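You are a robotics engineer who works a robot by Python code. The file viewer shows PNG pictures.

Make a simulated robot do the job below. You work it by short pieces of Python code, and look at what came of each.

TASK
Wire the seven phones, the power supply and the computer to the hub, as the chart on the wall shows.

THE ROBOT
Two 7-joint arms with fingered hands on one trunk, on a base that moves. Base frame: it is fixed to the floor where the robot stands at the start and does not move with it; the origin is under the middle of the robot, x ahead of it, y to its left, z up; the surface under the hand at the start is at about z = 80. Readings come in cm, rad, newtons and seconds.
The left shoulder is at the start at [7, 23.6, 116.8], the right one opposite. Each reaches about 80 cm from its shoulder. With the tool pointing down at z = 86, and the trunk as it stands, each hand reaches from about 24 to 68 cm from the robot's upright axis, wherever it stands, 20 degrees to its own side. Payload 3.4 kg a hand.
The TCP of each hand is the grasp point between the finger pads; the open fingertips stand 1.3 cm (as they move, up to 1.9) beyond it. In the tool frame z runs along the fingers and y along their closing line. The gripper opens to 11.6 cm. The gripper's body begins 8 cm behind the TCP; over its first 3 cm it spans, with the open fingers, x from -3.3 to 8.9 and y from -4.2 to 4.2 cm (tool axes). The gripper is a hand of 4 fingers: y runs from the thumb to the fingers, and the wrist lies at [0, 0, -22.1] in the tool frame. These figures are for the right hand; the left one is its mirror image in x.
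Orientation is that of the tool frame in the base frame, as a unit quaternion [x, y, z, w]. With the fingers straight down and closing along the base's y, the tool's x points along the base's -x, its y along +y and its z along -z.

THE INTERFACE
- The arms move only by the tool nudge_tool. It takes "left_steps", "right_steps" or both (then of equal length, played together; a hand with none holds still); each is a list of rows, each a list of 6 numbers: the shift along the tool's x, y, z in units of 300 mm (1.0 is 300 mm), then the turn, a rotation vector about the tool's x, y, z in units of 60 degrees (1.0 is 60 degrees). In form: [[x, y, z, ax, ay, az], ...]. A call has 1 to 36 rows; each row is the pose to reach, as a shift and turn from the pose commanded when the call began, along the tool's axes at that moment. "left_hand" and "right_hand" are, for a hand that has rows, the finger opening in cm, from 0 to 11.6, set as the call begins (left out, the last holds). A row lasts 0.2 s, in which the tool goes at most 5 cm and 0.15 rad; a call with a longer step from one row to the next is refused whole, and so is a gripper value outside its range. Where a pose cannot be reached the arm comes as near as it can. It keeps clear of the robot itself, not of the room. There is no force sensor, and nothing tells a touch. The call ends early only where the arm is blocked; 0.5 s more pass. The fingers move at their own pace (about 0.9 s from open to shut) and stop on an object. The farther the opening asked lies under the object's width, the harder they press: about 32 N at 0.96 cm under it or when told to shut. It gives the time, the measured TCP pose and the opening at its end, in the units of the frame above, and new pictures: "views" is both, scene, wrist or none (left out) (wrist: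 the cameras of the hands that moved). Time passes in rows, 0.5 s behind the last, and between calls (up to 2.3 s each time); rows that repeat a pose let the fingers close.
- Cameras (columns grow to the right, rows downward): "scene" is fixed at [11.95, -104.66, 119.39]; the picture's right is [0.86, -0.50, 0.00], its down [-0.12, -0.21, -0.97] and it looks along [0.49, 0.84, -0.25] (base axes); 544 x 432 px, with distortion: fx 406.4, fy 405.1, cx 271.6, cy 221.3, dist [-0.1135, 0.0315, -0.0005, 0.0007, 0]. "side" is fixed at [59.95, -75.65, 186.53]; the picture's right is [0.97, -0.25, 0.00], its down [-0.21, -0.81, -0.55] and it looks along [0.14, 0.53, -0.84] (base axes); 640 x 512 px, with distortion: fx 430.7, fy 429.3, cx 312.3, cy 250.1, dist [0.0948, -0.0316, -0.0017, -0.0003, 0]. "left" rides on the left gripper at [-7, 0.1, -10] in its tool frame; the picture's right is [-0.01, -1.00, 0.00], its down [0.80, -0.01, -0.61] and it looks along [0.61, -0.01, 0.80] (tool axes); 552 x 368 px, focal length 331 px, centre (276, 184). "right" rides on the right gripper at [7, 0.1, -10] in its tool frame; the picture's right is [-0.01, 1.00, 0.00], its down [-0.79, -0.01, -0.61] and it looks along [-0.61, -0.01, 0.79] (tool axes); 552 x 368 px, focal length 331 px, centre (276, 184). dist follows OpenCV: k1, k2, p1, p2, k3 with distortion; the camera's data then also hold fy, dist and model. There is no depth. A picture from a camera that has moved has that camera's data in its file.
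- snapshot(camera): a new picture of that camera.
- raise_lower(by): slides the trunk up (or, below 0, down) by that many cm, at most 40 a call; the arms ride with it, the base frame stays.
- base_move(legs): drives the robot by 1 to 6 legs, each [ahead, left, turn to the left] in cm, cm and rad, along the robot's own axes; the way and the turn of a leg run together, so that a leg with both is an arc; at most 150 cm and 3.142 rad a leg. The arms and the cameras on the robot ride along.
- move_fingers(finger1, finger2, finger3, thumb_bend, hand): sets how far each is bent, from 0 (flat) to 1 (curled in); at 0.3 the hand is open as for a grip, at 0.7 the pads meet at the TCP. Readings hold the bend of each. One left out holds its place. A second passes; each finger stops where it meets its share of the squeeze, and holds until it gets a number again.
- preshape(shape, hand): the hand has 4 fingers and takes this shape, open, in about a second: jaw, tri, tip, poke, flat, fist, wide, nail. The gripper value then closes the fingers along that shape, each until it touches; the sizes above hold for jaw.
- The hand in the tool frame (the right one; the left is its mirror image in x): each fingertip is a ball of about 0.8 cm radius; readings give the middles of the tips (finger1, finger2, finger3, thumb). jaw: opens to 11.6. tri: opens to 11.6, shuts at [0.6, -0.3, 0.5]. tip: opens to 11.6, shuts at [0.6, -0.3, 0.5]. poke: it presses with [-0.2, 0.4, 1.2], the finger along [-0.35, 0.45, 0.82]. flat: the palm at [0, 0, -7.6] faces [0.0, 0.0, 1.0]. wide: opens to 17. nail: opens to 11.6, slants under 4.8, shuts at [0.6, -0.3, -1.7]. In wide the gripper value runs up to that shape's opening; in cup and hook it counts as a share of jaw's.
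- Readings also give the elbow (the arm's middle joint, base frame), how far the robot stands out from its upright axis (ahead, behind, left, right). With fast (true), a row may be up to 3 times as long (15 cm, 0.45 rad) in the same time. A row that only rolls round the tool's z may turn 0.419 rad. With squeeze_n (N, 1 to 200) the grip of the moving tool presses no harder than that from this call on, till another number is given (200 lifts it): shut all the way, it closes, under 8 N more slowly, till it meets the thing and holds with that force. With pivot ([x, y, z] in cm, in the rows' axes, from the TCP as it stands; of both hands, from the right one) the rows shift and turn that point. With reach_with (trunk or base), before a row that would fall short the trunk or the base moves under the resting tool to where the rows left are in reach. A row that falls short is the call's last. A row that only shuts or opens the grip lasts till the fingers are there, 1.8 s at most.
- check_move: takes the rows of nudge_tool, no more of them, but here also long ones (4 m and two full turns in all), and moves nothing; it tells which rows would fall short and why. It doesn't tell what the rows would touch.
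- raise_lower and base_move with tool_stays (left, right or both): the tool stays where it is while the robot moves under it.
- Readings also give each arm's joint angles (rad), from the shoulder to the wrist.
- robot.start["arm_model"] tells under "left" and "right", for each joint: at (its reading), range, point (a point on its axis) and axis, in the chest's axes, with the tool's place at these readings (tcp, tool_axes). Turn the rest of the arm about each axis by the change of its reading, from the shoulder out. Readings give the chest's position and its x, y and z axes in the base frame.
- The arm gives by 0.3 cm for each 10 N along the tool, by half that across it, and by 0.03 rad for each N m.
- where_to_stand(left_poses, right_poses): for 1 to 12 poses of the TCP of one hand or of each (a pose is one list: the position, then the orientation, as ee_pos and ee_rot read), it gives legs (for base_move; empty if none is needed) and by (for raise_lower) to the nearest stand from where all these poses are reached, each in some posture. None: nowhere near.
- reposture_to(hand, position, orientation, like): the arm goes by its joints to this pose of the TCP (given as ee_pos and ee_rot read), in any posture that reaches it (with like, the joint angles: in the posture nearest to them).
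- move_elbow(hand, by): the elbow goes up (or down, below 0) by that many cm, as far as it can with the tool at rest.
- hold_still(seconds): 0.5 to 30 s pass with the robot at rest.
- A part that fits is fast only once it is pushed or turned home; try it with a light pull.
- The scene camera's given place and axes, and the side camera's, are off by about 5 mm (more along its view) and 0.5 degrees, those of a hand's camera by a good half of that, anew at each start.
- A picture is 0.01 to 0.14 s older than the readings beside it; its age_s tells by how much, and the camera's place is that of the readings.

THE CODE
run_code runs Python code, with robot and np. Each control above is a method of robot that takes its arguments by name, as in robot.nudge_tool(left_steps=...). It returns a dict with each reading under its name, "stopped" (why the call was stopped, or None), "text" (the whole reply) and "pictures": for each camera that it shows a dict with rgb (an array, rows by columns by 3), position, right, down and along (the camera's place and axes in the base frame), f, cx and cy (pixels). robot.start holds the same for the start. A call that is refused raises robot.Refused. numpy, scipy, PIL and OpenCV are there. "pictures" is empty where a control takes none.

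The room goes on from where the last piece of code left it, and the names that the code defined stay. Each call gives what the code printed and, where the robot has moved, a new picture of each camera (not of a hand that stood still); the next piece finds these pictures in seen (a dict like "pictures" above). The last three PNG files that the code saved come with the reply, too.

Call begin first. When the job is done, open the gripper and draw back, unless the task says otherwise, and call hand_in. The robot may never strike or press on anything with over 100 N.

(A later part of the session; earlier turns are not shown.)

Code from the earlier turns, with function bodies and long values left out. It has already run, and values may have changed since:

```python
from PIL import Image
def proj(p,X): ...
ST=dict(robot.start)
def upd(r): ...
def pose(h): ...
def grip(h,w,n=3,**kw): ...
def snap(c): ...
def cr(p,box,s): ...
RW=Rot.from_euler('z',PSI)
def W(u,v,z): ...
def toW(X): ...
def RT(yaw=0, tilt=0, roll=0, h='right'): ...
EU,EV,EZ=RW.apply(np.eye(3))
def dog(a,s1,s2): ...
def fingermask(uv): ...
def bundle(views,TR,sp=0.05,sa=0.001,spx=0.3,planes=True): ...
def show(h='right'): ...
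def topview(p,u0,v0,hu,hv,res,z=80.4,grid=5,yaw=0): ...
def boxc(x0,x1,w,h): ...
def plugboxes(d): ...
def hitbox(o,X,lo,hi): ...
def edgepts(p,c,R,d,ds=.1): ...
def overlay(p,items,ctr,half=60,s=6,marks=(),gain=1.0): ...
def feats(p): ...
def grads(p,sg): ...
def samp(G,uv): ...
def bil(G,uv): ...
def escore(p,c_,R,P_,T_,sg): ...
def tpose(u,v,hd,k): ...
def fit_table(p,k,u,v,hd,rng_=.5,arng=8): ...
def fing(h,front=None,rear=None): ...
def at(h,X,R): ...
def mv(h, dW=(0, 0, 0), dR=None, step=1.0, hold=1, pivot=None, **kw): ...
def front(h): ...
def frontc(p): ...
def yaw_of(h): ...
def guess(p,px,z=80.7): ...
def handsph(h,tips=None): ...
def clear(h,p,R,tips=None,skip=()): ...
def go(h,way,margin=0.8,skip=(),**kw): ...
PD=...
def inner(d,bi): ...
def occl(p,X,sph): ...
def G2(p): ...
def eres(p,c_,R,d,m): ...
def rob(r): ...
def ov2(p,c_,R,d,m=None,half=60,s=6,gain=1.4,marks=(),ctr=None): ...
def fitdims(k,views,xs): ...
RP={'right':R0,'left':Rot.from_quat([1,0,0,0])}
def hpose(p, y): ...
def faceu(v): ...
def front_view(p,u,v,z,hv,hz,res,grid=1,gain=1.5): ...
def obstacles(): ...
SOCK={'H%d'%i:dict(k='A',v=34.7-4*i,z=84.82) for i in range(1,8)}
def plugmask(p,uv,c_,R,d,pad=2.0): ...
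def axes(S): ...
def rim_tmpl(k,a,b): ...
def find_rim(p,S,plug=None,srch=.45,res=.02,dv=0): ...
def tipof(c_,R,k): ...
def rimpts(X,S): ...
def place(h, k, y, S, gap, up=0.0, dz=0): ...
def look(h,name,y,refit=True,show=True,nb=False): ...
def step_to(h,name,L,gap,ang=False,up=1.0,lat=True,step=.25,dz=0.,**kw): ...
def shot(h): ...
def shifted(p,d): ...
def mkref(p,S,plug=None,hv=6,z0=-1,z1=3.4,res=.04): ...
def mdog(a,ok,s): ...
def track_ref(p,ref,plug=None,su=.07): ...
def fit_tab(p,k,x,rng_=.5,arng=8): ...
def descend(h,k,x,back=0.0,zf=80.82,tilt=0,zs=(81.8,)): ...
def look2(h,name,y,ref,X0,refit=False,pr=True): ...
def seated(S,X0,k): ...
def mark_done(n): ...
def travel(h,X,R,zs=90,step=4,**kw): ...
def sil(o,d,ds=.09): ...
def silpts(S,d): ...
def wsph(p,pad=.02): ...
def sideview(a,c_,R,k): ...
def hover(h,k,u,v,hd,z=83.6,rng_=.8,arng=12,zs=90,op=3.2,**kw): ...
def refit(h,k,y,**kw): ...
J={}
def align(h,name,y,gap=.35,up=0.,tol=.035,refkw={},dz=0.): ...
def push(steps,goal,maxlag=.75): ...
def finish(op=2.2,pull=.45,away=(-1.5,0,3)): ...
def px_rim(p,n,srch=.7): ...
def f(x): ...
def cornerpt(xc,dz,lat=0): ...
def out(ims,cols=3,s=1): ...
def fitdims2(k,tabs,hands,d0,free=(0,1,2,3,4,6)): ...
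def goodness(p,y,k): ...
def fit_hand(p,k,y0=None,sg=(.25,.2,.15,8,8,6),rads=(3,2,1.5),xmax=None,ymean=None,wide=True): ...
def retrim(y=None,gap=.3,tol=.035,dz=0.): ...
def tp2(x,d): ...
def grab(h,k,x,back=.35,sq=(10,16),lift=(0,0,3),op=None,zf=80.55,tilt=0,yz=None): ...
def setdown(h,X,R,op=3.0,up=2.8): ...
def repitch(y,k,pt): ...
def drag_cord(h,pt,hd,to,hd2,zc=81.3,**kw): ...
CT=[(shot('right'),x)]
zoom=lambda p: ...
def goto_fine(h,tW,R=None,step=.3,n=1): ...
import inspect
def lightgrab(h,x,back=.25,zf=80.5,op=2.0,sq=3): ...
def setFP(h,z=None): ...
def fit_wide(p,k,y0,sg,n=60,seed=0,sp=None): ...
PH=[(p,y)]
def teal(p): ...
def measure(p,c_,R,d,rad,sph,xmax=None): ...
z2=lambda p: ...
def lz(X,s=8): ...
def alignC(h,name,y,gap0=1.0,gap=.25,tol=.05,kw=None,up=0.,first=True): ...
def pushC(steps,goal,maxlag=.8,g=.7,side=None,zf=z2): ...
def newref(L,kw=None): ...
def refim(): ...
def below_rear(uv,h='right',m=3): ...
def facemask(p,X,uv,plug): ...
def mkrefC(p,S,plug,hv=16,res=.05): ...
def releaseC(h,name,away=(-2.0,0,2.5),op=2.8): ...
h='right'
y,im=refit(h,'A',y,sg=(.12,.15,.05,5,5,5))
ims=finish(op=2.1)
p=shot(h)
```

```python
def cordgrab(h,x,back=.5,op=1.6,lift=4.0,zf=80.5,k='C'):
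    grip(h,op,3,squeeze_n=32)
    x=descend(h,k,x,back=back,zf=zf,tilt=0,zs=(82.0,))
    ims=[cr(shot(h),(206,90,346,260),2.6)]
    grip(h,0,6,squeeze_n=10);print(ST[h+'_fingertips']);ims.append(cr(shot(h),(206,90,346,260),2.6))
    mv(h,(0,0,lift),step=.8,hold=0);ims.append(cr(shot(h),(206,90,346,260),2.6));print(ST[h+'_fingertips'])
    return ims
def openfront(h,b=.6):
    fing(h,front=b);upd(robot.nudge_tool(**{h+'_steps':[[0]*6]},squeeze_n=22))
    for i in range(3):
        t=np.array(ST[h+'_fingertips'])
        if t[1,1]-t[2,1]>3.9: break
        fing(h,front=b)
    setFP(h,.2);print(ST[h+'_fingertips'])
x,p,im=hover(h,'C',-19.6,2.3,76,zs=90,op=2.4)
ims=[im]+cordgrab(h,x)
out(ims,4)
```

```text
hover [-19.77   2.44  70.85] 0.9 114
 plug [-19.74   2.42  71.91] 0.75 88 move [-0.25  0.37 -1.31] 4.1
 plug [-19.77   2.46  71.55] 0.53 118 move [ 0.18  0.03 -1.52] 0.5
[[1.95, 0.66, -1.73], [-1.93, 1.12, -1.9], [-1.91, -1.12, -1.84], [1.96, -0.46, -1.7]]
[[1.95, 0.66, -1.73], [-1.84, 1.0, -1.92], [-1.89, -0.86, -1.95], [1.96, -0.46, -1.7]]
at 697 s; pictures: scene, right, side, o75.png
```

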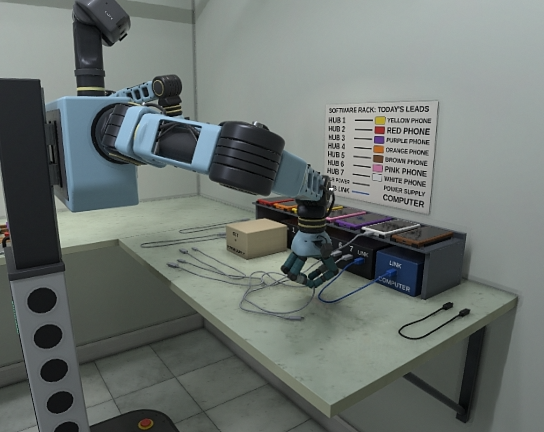

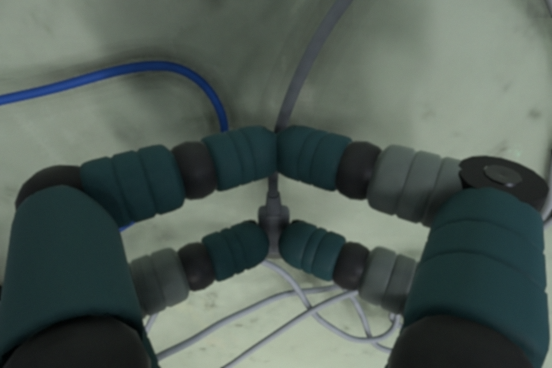

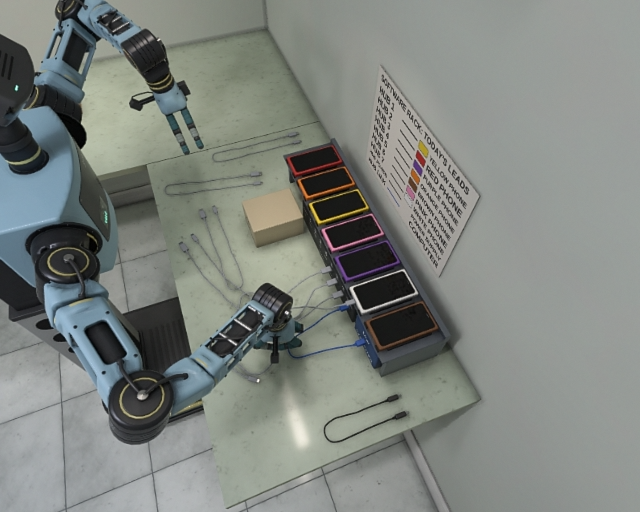

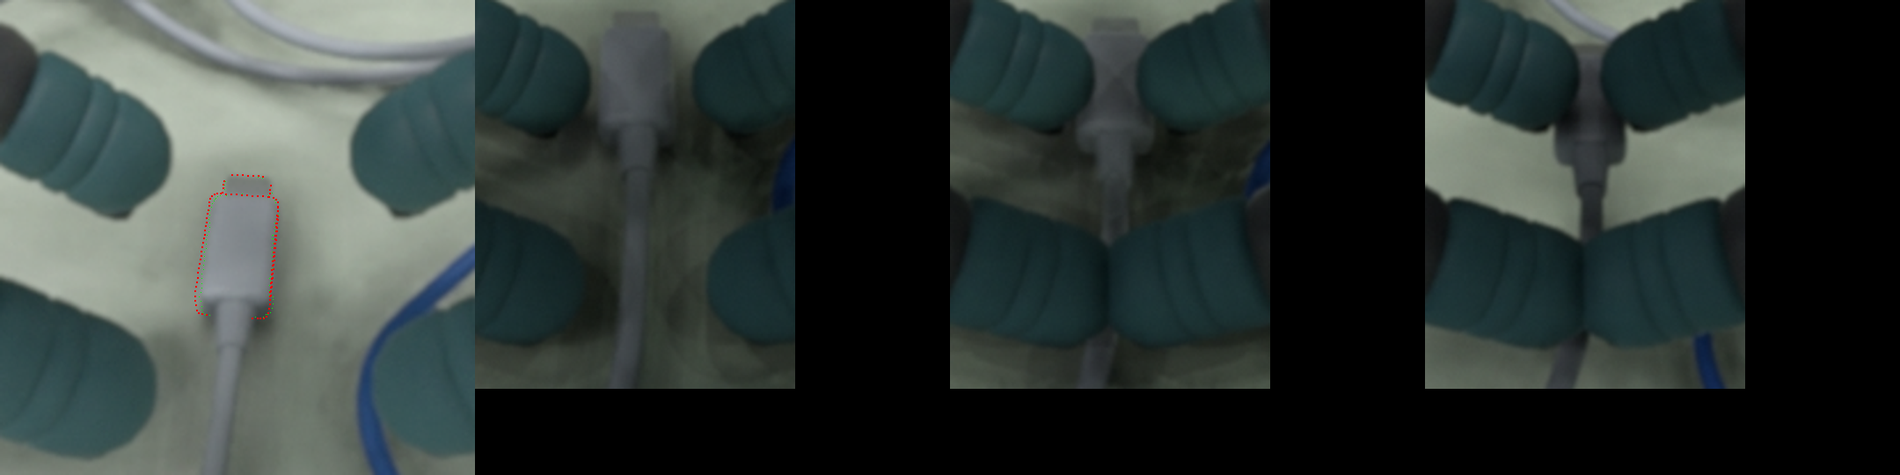

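```python
go(h,[at(h,W(-20,-6,87),RT(35,0)),at(h,W(-15,-13,86.5),RT(0,0))],step=3,hold=0,quiet=True)
zc=lambda p:cr(p,(216,110,336,230),3.6)
ims=[zc(shot(h))];print(ST[h+'_fingertips'])
openfront(h)
p=shot(h);ims.append(zc(p));print(front(h))
s2=snap('scene');uv=proj(s2,pose(h)[0]).astype(int).ravel();ims.append(cr(s2,(uv[0]-25,uv[1]-30,uv[0]+29,uv[1]+24),8))
out(ims,3)
```

```text
[[1.95, 0.66, -1.73], [-1.84, 1.0, -1.92], [-1.89, -0.86, -1.95], [1.96, -0.46, -1.7]]
[[1.95, 0.66, -1.73], [-1.92, 2.26, 0.37], [-1.92, -2.19, 0.35], [1.96, -0.46, -1.7]]
[-15.073 -13.111  84.453]
at 704 s; pictures: scene, right, side, o76.png
```

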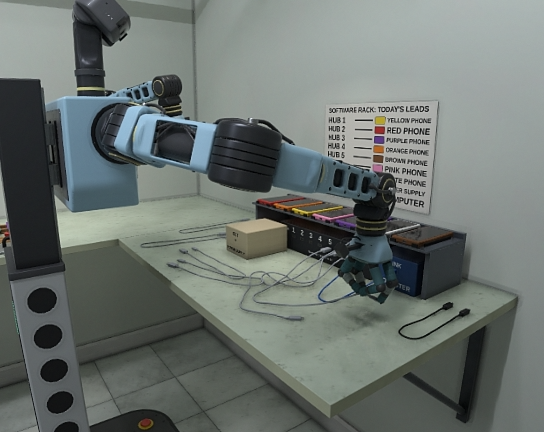

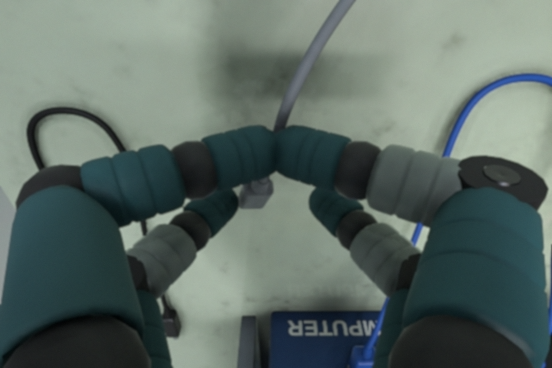

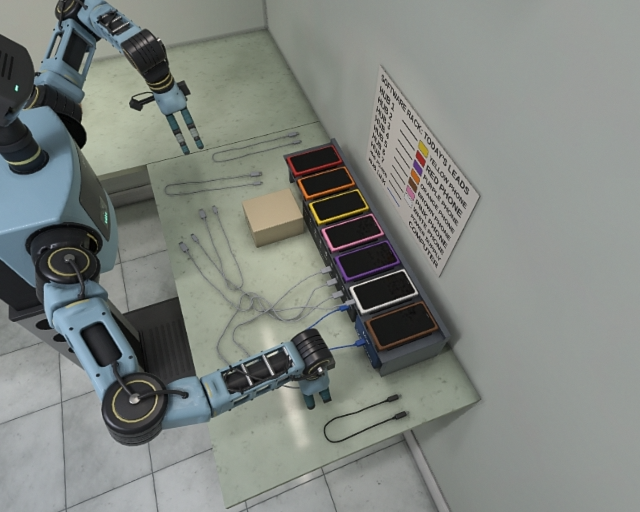

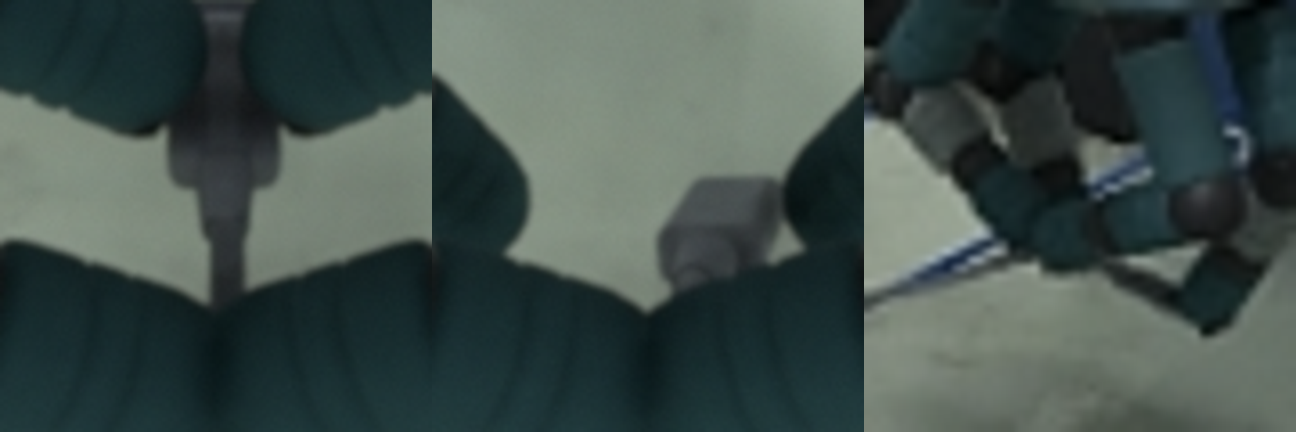

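```python
go(h,[at(h,W(-14,-14,83.2),RT(-25,-10))],step=1.5,hold=1,quiet=True,skip=('table',))
p=shot(h);ims=[zc(p)]
go(h,[at(h,W(-14.3,-13.85,82.0),RT(-25,-10))],step=.6,hold=1,quiet=True,skip=('table',))
p=shot(h);ims.append(zc(p))
go(h,[at(h,W(-14.6,-13.7,81.3),RT(-25,-10))],step=.4,hold=1,quiet=True,skip=('table',))
p=shot(h);ims.append(zc(p));print(front(h),frontc(p))
y,im=refit(h,'C',[.2,0,-.2,0,24,0],sg=(.3,.3,.3,10,8,8));ims.append(im)
c_,R=hpose(p,y);print(toW(c_),toW(tipof(c_,R,'C')))
out(ims,4)
```

```text
[-14.636 -13.694  81.363] [-14.638 -13.687  81.249]
 fit [ 0.17 -0.06 -0.2   0.4  30.48 -0.39] rms 0.36 30
[-14.547 -13.8    81.023] [-13.297 -14.395  79.842]
at 709 s; pictures: scene, right, side, o77.png
```

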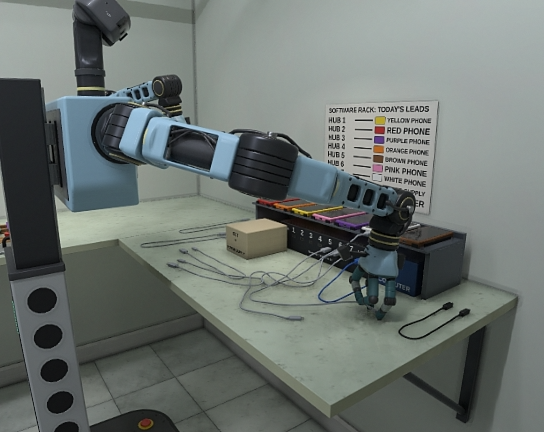

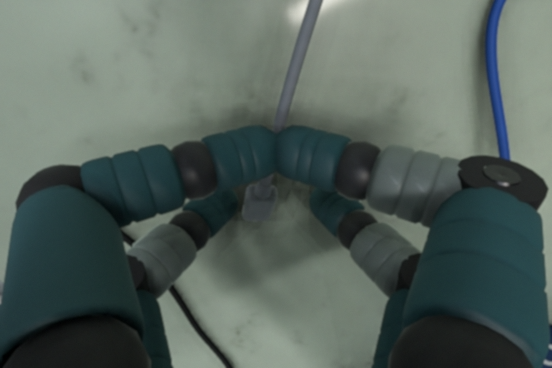

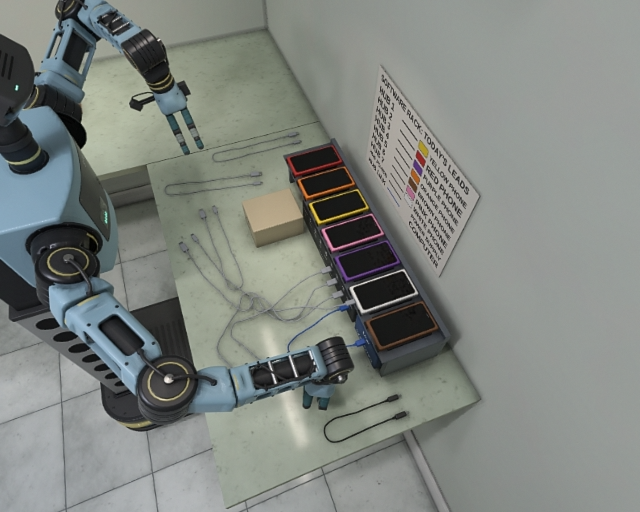

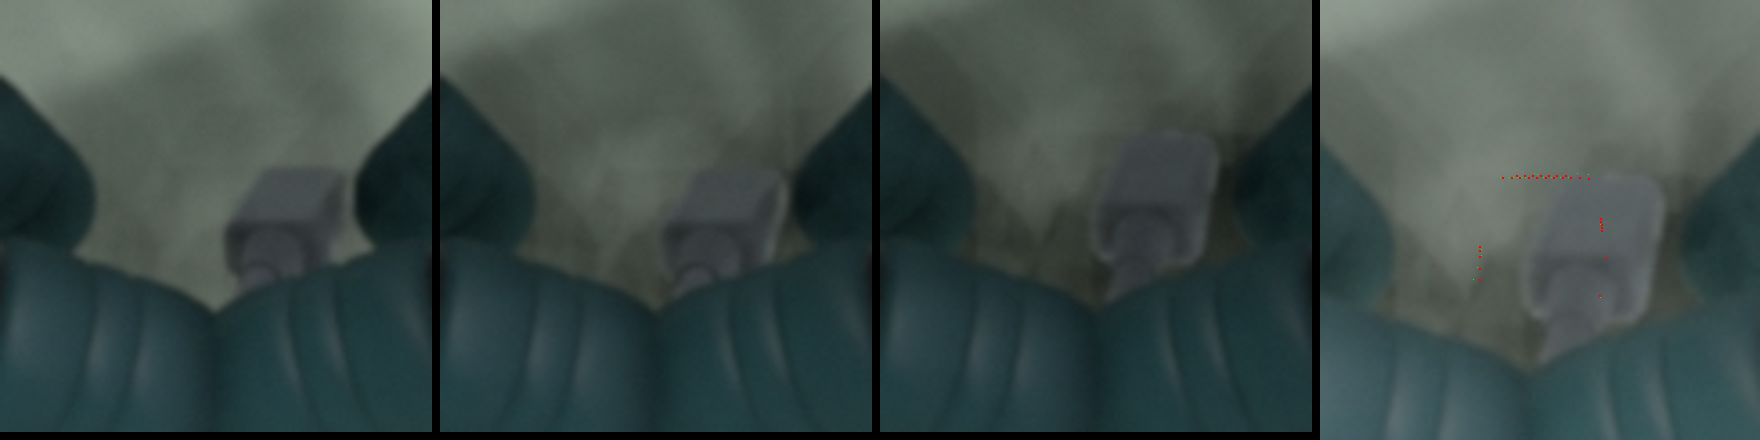

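```python
def latv(h):
    p,R=pose(h);Rb=R*RP[h];l=RW.inv().apply(Rb.apply([0,1,0]));f=np.cross(l,[0,0,1]);return f/np.linalg.norm(f),l
fw,lf=latv(h)
ims=[]
mv(h,-1.0*lf+[0,0,-.1],step=.4,hold=1);p=shot(h);ims.append(zc(p))
(y,m,sd,rms),c=fit_wide(p,'C',[.1,-.2,0,0,24,-3],(.2,.3,.2,6,5,6),n=16);print(y,rms);ims.append(ov2(p,*hpose(p,y),PD['C'],m,36,6))
c_,R=hpose(p,y);print(toW(c_),toW(tipof(c_,R,'C')),front(h))
out(ims,4)
```

```text
[ 0.074 -0.432 -0.223  0.809 24.248 -6.631] 0.43366502214153907
[-15.005 -15.015  80.927] [-13.732 -15.818  79.905] [-14.915 -14.651  81.183]
at 710 s; pictures: scene, right, side, o78.png
```

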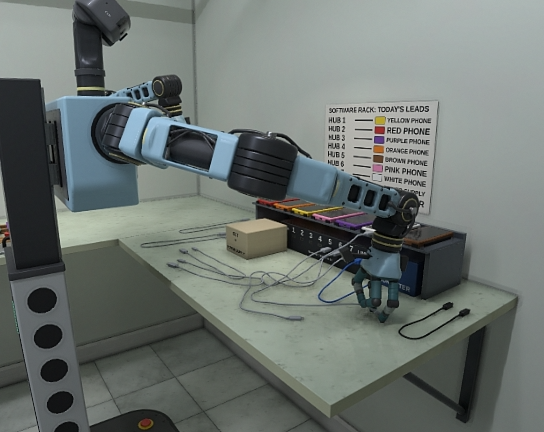

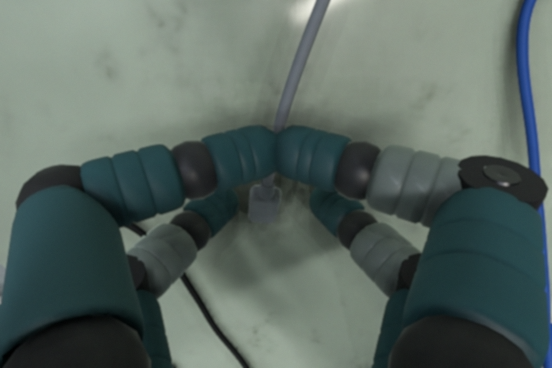

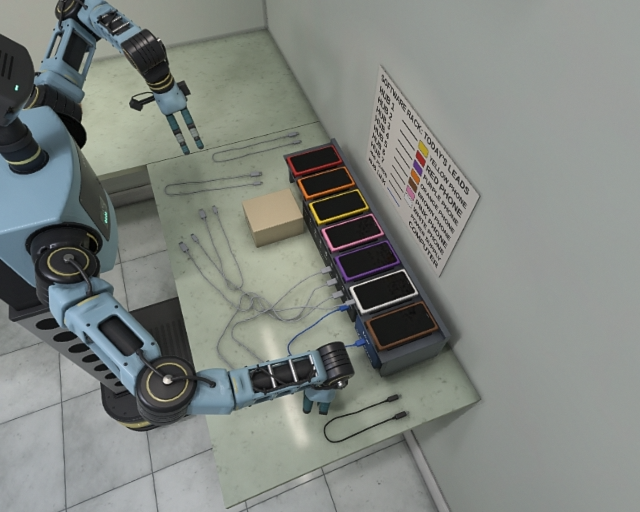

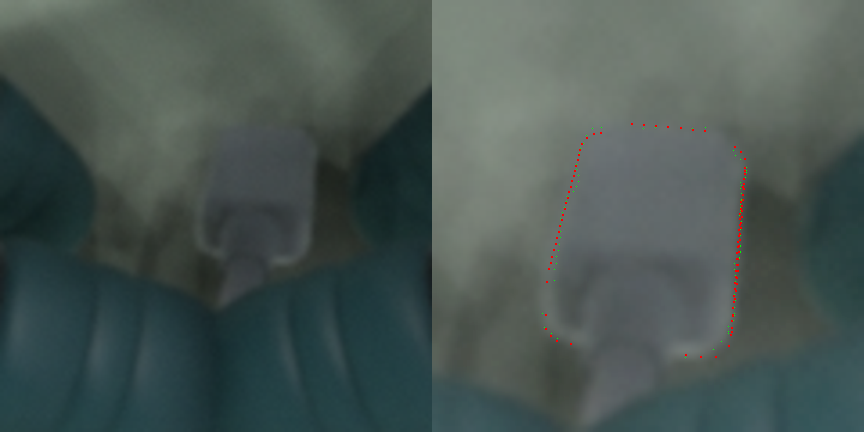

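```python
upd(robot.move_fingers(hand=h,finger3=.66));print(ST[h+'_fingertips']);ims=[zc(shot(h))]
fing(h,front=.85);print(ST[h+'_fingertips']);ims.append(zc(shot(h)))
mv(h,(0,0,2.5),step=.8,hold=0);print(ST[h+'_fingertips'])
go(h,[at(h,W(-13,-12,88),RT(-10,0))],step=2,hold=1,quiet=True);setFP(h)
p=shot(h);ims.append(zc(p))
(y,m,sd,rms),c=fit_wide(p,'C',[-.05,0,-.05,0,23,-3],(.15,.15,.1,6,5,6),n=16);print(y,rms,ST[h+'_fingertips']);ims.append(ov2(p,*hpose(p,y),PD['C'],m,36,6))
out(ims,4)
```

```text
[[1.95, 0.66, -1.73], [-1.91, 2.3, 0.51], [-1.86, -1.62, 0.57], [1.93, -0.6, -1.59]]
[[1.95, 0.66, -1.73], [-1.92, 1.25, 0.21], [-1.86, -1.21, 0.42], [1.93, -0.6, -1.59]]
[[1.95, 0.66, -1.73], [-1.92, 1.25, 0.21], [-1.86, -1.21, 0.42], [1.93, -0.6, -1.59]]
[ 0.17   0.064  0.04   3.222 26.52  -7.735] 0.5351329277019259 [[1.95, 0.66, -1.73], [-1.92, 1.25, 0.21], [-1.86, -1.21, 0.42], [1.93, -0.6, -1.59]]
at 715 s; pictures: scene, right, side, o79.png
```

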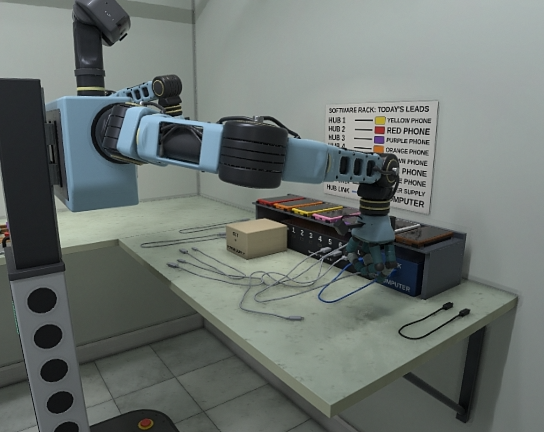

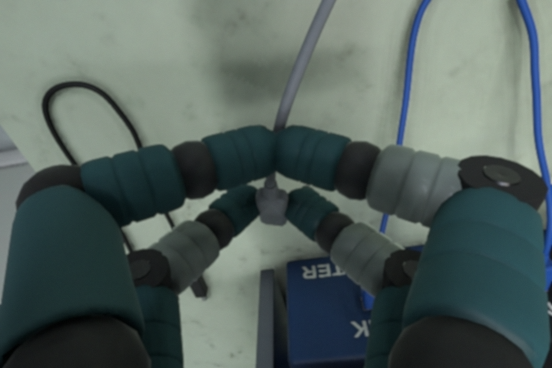

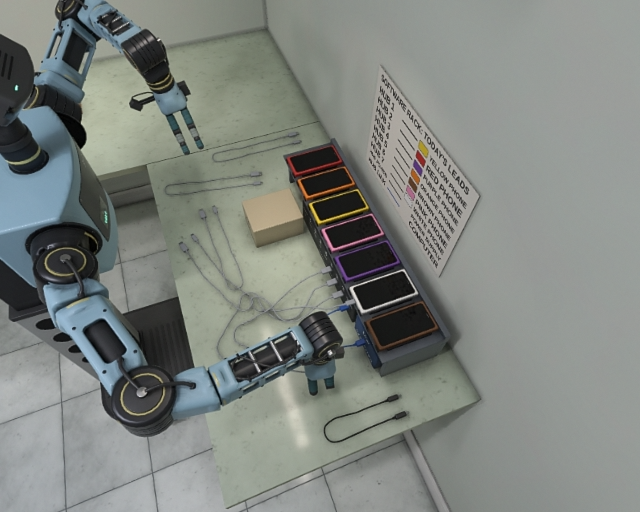

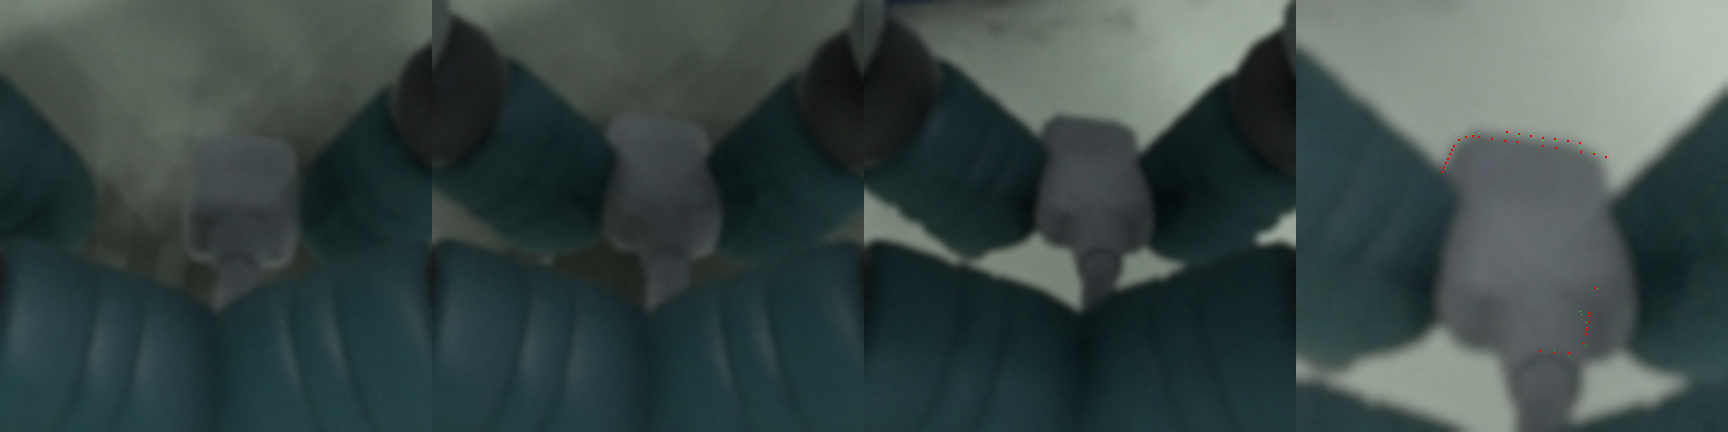

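```python
_occl0=globals().get('_occl0',occl)
def occl_exact(p,X,sph,pad=.1):
    o=p['position'];dv=X-o;L=np.linalg.norm(dv,axis=1);dv=dv/L[:,None];c=sph[:,:3]-o;t=dv@c.T
    q=(sph[:,3]+pad)**2-(np.sum(c*c,1)[None]-t*t)
    return ((q>0)&(t-np.sqrt(np.maximum(q,0))<L[:,None])).any(1)
src=inspect.getsource(measure).replace("oc=occl(p,X,sph)","oc=occl_exact(p,X,sph) if J.get('exact',True) else occl(p,X,sph)")
exec(src)
ims=[]
(y,m,sd,rms),c=fit_wide(p,'C',[-.05,0,.05,3,23,0],(.15,.12,.1,6,5,4),n=20);print(y,sd,rms);ims.append(ov2(p,*hpose(p,y),PD['C'],m,30,8))
for g,yy in c[:5]: print(round(g,1),yy.round(2))
for pp,_ in PH[:2]:
    (yy,m,sd,rms),c=fit_wide(pp,'C',[-.05,0,-.05,3,23,0],(.15,.12,.1,6,5,4),n=12);print(yy,rms);ims.append(ov2(pp,*hpose(pp,yy),PD['C'],m,30,8))
out(ims,3)
```

```text
[ 0.055 -0.013  0.125  6.39  25.258  3.391] [0.066 0.01  0.076 1.826 0.566 0.706] 0.5527307511343896
53.8 [ 0.07 -0.02  0.11  6.4  25.16  3.32]
52.9 [ 0.07 -0.01  0.11  5.87 25.1   3.55]
52.5 [ 0.07 -0.05  0.11  7.7  25.8   0.39]
52.2 [ 0.07 -0.01  0.12  6.07 25.34  3.22]
50.6 [ 0.08 -0.05  0.11  7.08 25.83  0.83]
[ 0.012  0.019 -0.088  6.603 25.334 -3.24 ] 0.40675314589167577
[-0.046  0.024 -0.011  6.847 24.313 -2.13 ] 0.45160437361398836
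at 715 s; pictures: o80.png
```

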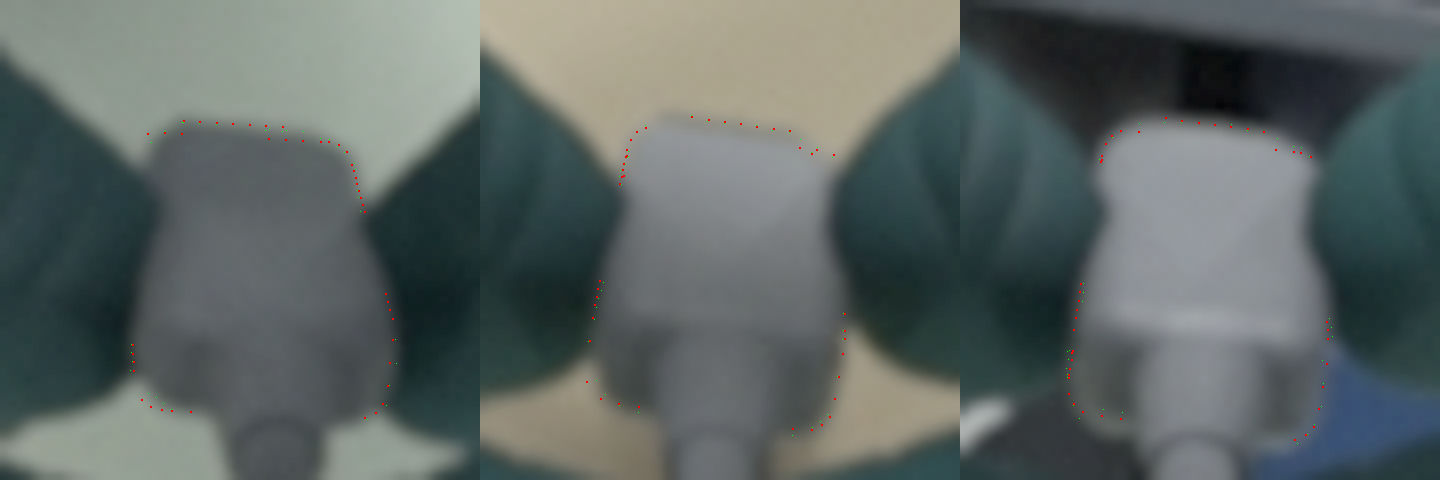

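```python
PH.append((p,y))
sgp=np.array([.12,.1,.1,4,4,3])
hands=[(PH[0][0],np.array([-.05,.02,-.08,7,24.5,-2.5]),sgp),(PH[1][0],np.array([-.05,.02,-.06,6,23.5,-2.3]),sgp),(p,np.array([.06,-.04,.11,7,25.5,1.0]),sgp)]
d,ims=fitdims2('C',CT,hands,PD['C'],free=(0,1,2,3,4,6))
out(ims,4)
```

```text
C [1.181 0.602 0.404 0.624 0.416 0.12  0.271 0.1  ] 
 [[-0.01   0.015 -0.053 10.073 25.725 -2.919]
 [-0.097  0.025  0.026  7.158 23.314 -2.107]
 [ 0.085 -0.014  0.108  9.212 26.948  3.369]]
at 715 s; pictures: o81.png
```

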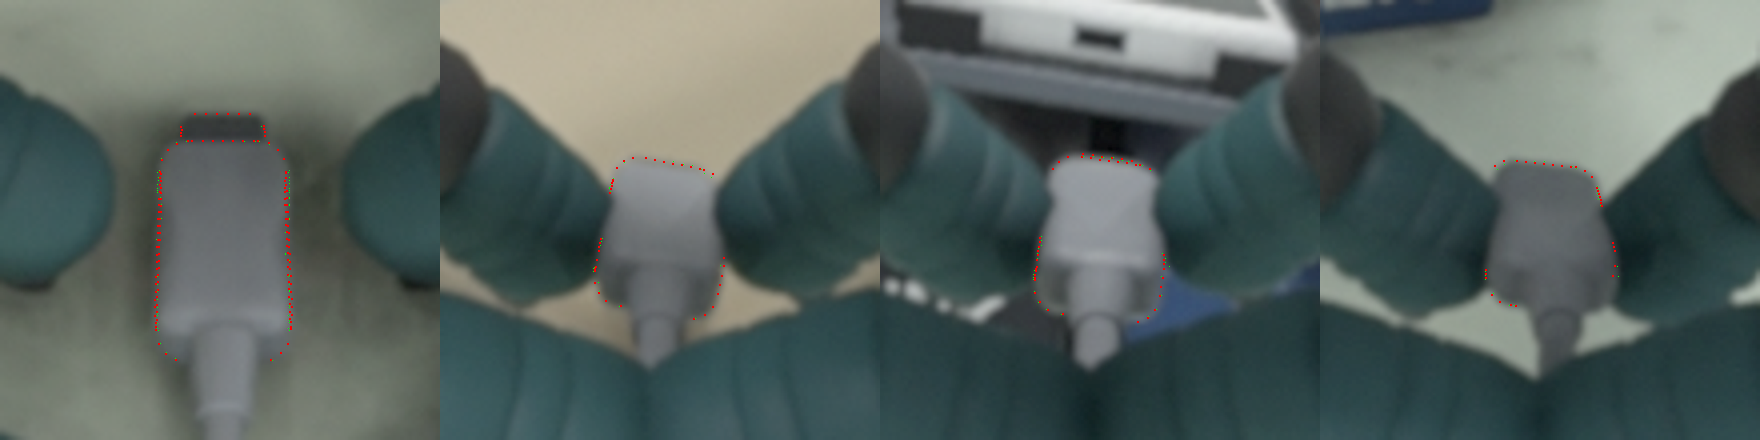

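```python
PD['C']=np.array([1.18,.6,.39,.625,.416,.12,.26,.1])
y=np.array([.07,-.025,.1,8,26.3,2.2]);name='brown';S=SOCK[name];k='C';J['modeC']=True
tgt=place(h,k,y,S,1.5,0)
go(h,[at(h,W(-13,-11,93),RT(-3,20)),(tgt[0]-3*EU,tgt[1]),tgt],step=2.5,hold=1,quiet=True)
p=shot(h);yy,m,sd,rms=fit_hand(p,'C',y,sg=(.08,.1,.08,4,4,3));print(yy,rms)
ims=[ov2(p,*hpose(p,yy),PD['C'],m,35,6)]
L=look(h,name,y,refit=False);ims.append(L['im'][90:510,90:510])
out(ims,3)
```

```text
[ 0.041 -0.049  0.116  8.327 22.927  1.871] 0.40159517615859236
brown tip-socket [-1.169 -0.185  0.095] ang [ 0.3 -0.2  0.2] rim [0.82 0.59] [ 0.04  -0.115] y [ 0.07 -0.02  0.1   8.   26.3   2.2 ]
at 718 s; pictures: scene, right, side, o82.png
```

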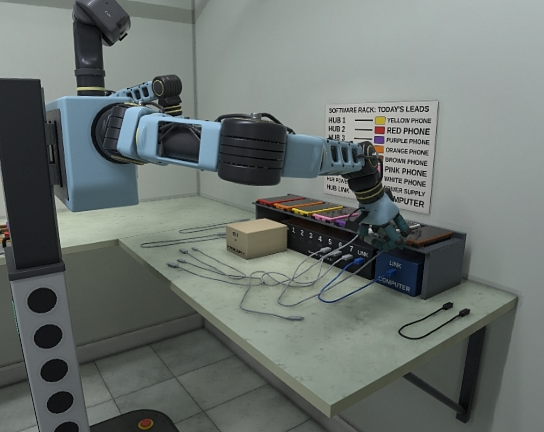

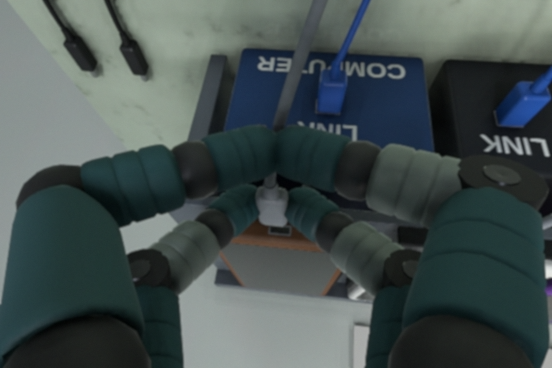

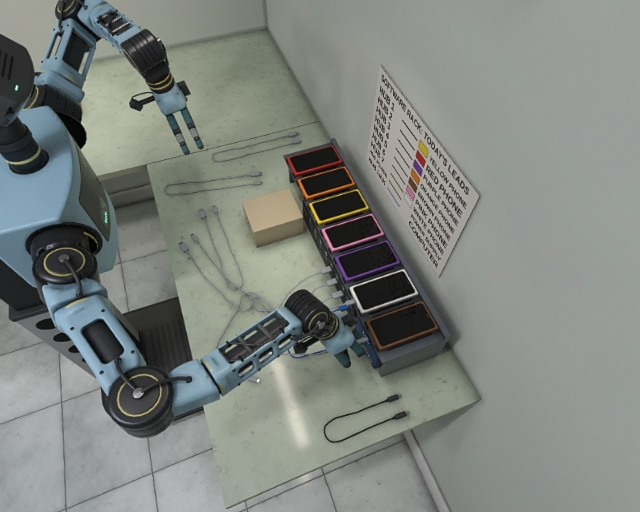

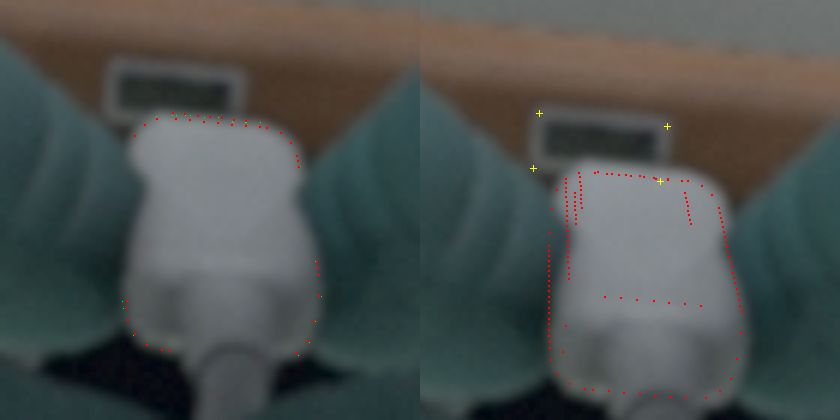

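```python
y=yy
ims=alignC(h,name,y,first=False,gap0=1.1)
p=J['L']['p'];yy,m,sd,rms=fit_hand(p,'C',y,sg=(.06,.08,.06,3,3,3),wide=False);print(yy,rms)
ims.append(ov2(p,*hpose(p,yy),PD['C'],m,35,6));ims.append(refim())
out(ims,4)
```

```text
brown tip-socket [-1.206 -0.197  0.205] ang [ 0.7 -3.6  0.4] rim [0.78 0.54] [ 0.034 -0.115] y [ 0.04 -0.05  0.12  8.33 22.93  1.87]
brown tip-socket [-1.238 -0.014  0.034] ang [-0.2 -0.  -0.2] rim [0.83 0.78] [ 0.205 -0.095] y [ 0.04 -0.05  0.12  8.33 22.93  1.87]
brown off [-0.32  0.12 -0.14] ang [-0.2 -0.  -0.3] trk 0.99 [-0.01  0.17 -0.02] y 
brown off [-0.2   0.09 -0.15] ang [-0.2 -0.1 -0.3] trk 0.99 [-0.12  0.27 -0.16] y 
brown off [-0.19  0.04 -0.03] ang [-0.2 -0.1 -0.1] trk 0.99 [-0.03  0.24 -0.19] y 
[ 0.033 -0.043  0.132  7.87  21.854  2.574] 0.461751217604029
at 721 s; pictures: scene, right, side, o83.png
```

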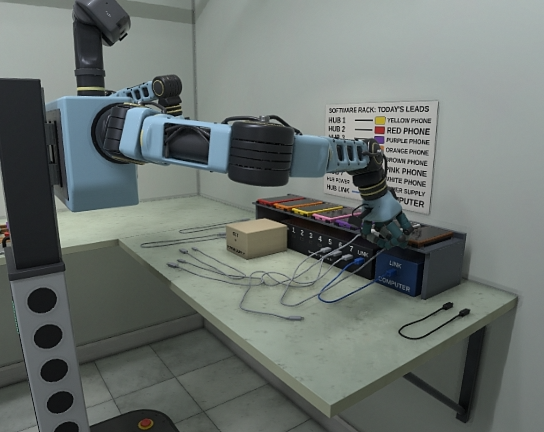

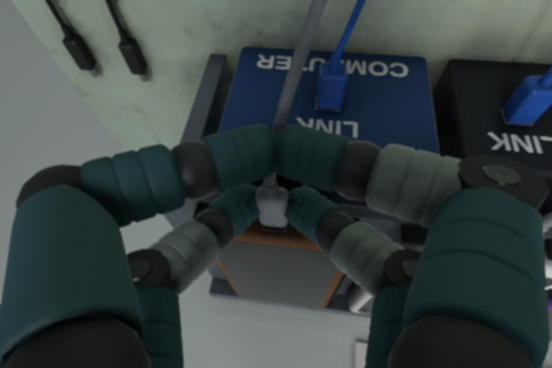

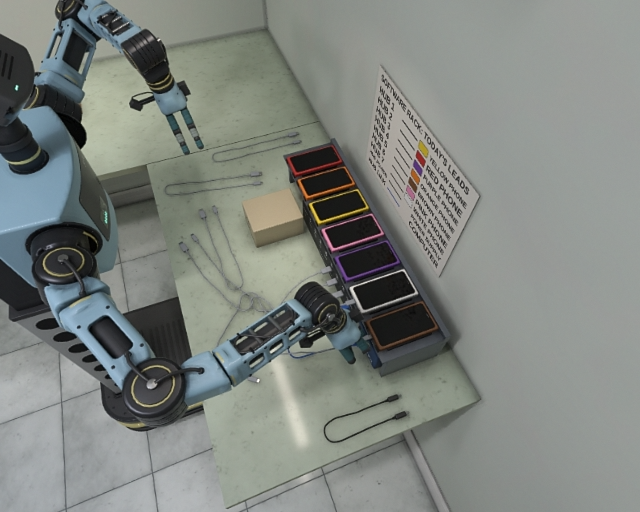

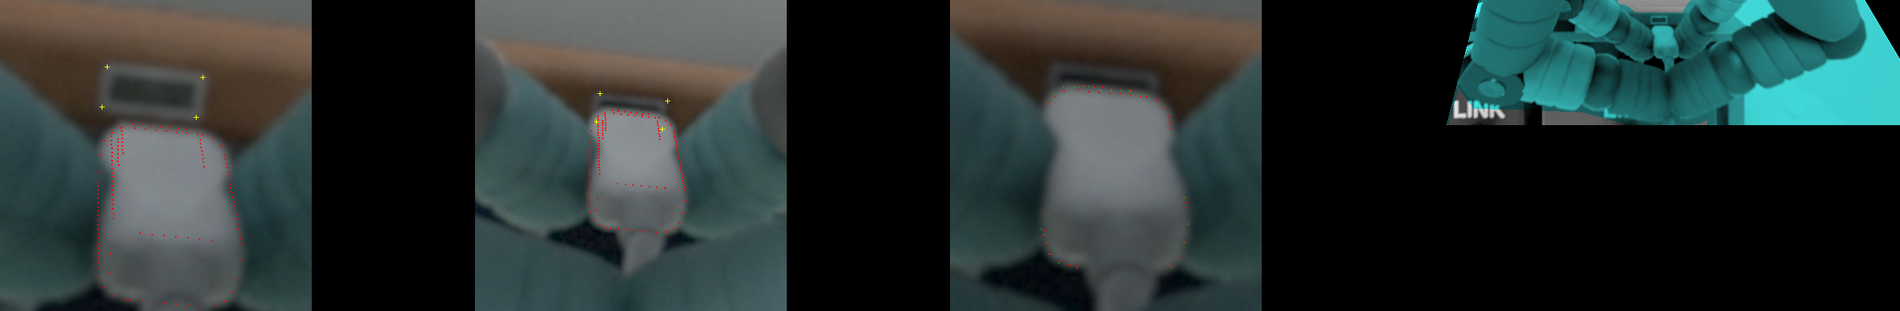

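```python
ims2=pushC([.25,.25,.2,.2,.2,.15],goal=.66,maxlag=.55)
out(ims2,6)
```

```text
brown off [-0.04  0.03  0.07] ang [-0.3 -0.  -0.2] trk 0.99 [-0.02  0.17 -0.13] y 
brown off [0.12 0.04 0.11] ang [-0.3 -0.  -0.3] trk 0.99 [-0.13  0.22 -0.14] y 
brown off [0.16 0.01 0.07] ang [-0.2 -0.1 -0.2] trk 0.99 [ 0.05  0.3  -0.18] y 
brown off [ 0.32 -0.03 -0.02] ang [-0.3 -0.  -0.2] trk 0.99 [ 0.07  0.28 -0.16] y 
brown off [ 0.48 -0.05 -0.09] ang [-0.2 -0.  -0.3] trk 0.99 [-0.09  0.29 -0.21] y 
brown off [ 0.52 -0.05 -0.1 ] ang [-0.3 -0.  -0.3] trk 0.99 [-0.07  0.29 -0.22] y 
 lag 0.54 [[1.95, 0.66, -1.73], [-1.91, 1.13, 0.19], [-1.89, -1.09, 0.47], [1.9, -0.38, -1.67]]
at 725 s; pictures: scene, right, side, o84.png
```

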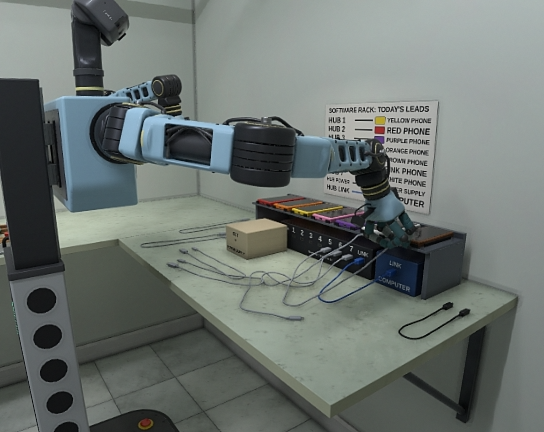

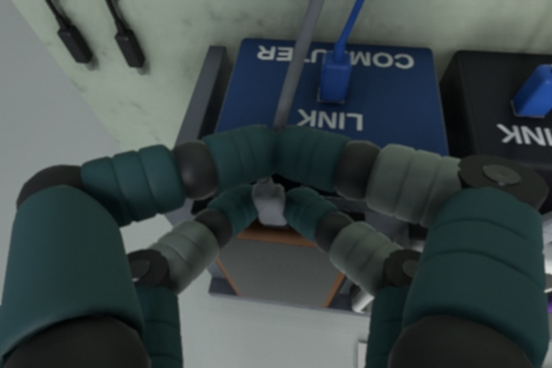

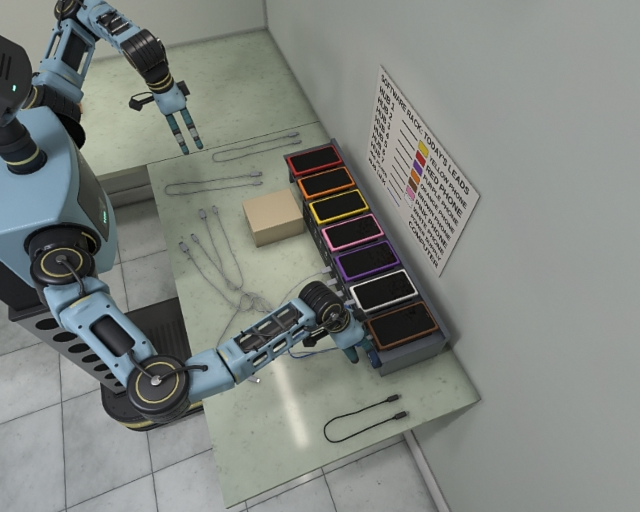

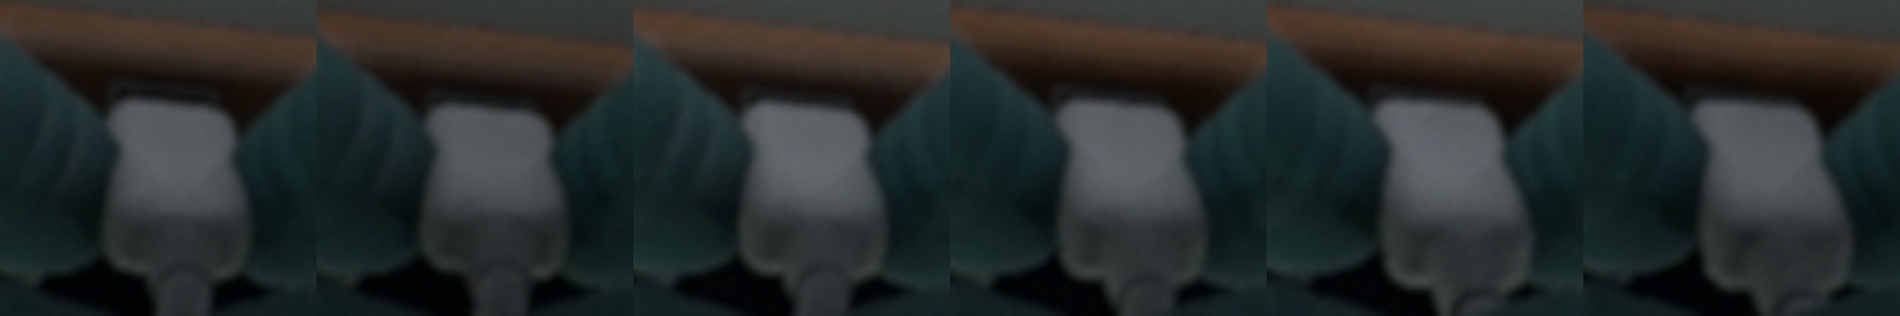

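```python
z3=lambda p:(255*(cr(p,(241,120,311,190),6)/255.)**(1/1.5)).astype(np.uint8)
ims=[]
def rawstep(d,zf=z3):
    h,name,y,ref,X0=[J[k] for k in('h','name','y','ref','X0')]
    mv(h,RW.inv().apply(np.array(d)@axes(SOCK[name])),step=.18,hold=0);J['cmd']+=d[0];L=look2(h,name,y,ref,X0);J['L']=L;print('    cmd',round(J['cmd'],2));return zf(L['p'])
for d in((-.45,.05,.03),(-.25,.08,.03),(-.3,0,0)): ims.append(rawstep(d))
print(ST[h+'_fingertips'])
out(ims,4)
```

```text
brown off [ 0.57  0.06 -0.03] ang [-0.2 -0.2 -0.2] trk 0.99 [-0.12  0.26 -0.11] y 
    cmd 0.61
brown off [0.31 0.16 0.04] ang [-0.2 -0.2 -0.2] trk 1.0 [ 0.01  0.25 -0.12] y 
    cmd 0.36
brown off [0.18 0.22 0.02] ang [-0.1 -0.2 -0.3] trk 0.99 [-0.04  0.27 -0.14] y 
    cmd 0.06
[[1.95, 0.66, -1.73], [-1.91, 1.13, 0.19], [-1.89, -1.31, 0.49], [1.8, -0.46, -1.59]]
at 728 s; pictures: scene, right, side, o85.png
```

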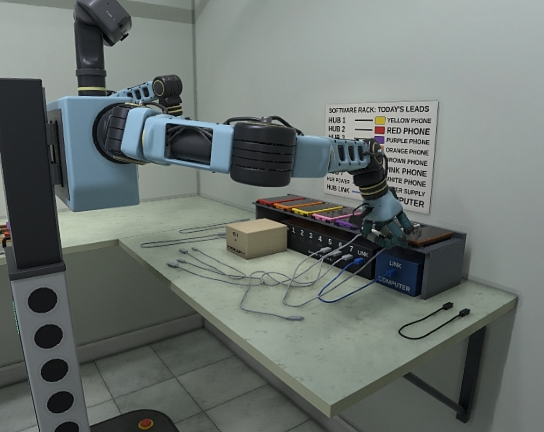

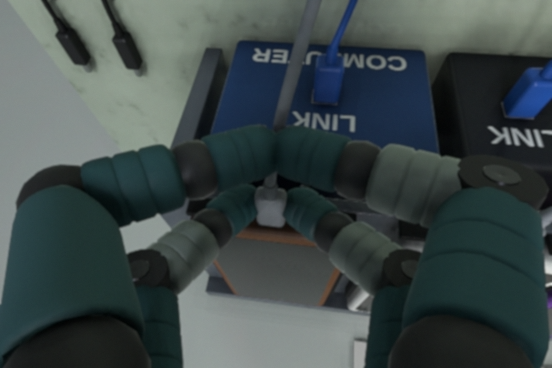

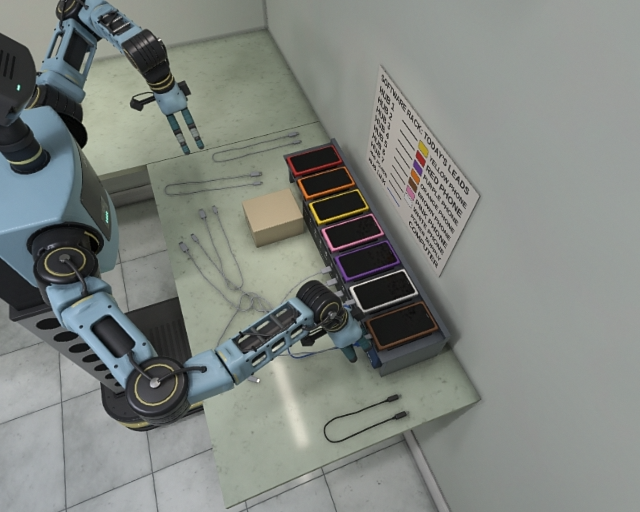

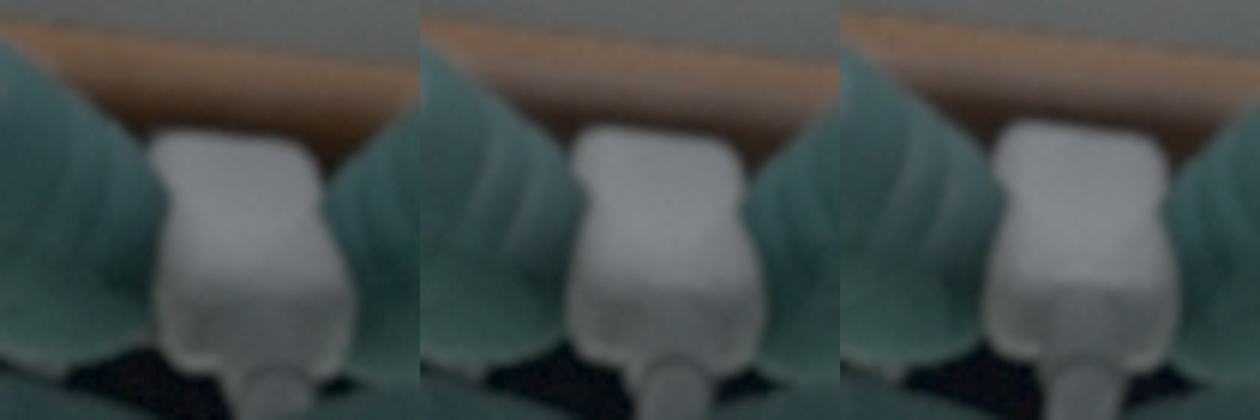

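```python
ims=[]
for d in((.35,-.05,0),(.3,0,0),(.25,0,0),(-.35,0,0)): ims.append(rawstep(d))
releaseC(h,name)
p=shot(h);ims.append(cr(p,(216,110,336,230),3.5));PSEAT={'brown':p}
out(ims,5)
```

```text
brown off [0.28 0.21 0.01] ang [-0.2 -0.2 -0.1] trk 0.99 [-0.01  0.08 -0.21] y 
    cmd 0.41
brown off [0.38 0.13 0.01] ang [-0.2 -0.1 -0.1] trk 0.99 [ 0.01  0.23 -0.15] y 
    cmd 0.71
brown off [0.53 0.06 0.06] ang [-0.2 -0.  -0.2] trk 0.99 [-0.01  0.32 -0.08] y 
    cmd 0.96
brown off [0.51 0.14 0.04] ang [-0.3 -0.1 -0.2] trk 0.99 [ 0.02  0.29 -0.18] y 
    cmd 0.61
[[1.95, 0.66, -1.73], [-1.9, 2.28, 0.31], [-1.86, -2.22, 0.47], [1.8, -0.46, -1.59]]
[[1.95, 2.19, -1.8], [-1.86, 2.2, -1.73], [-1.89, -2.22, -1.69], [1.87, -2.22, -1.77]] nail
at 739 s; pictures: scene, right, side, o86.png
```

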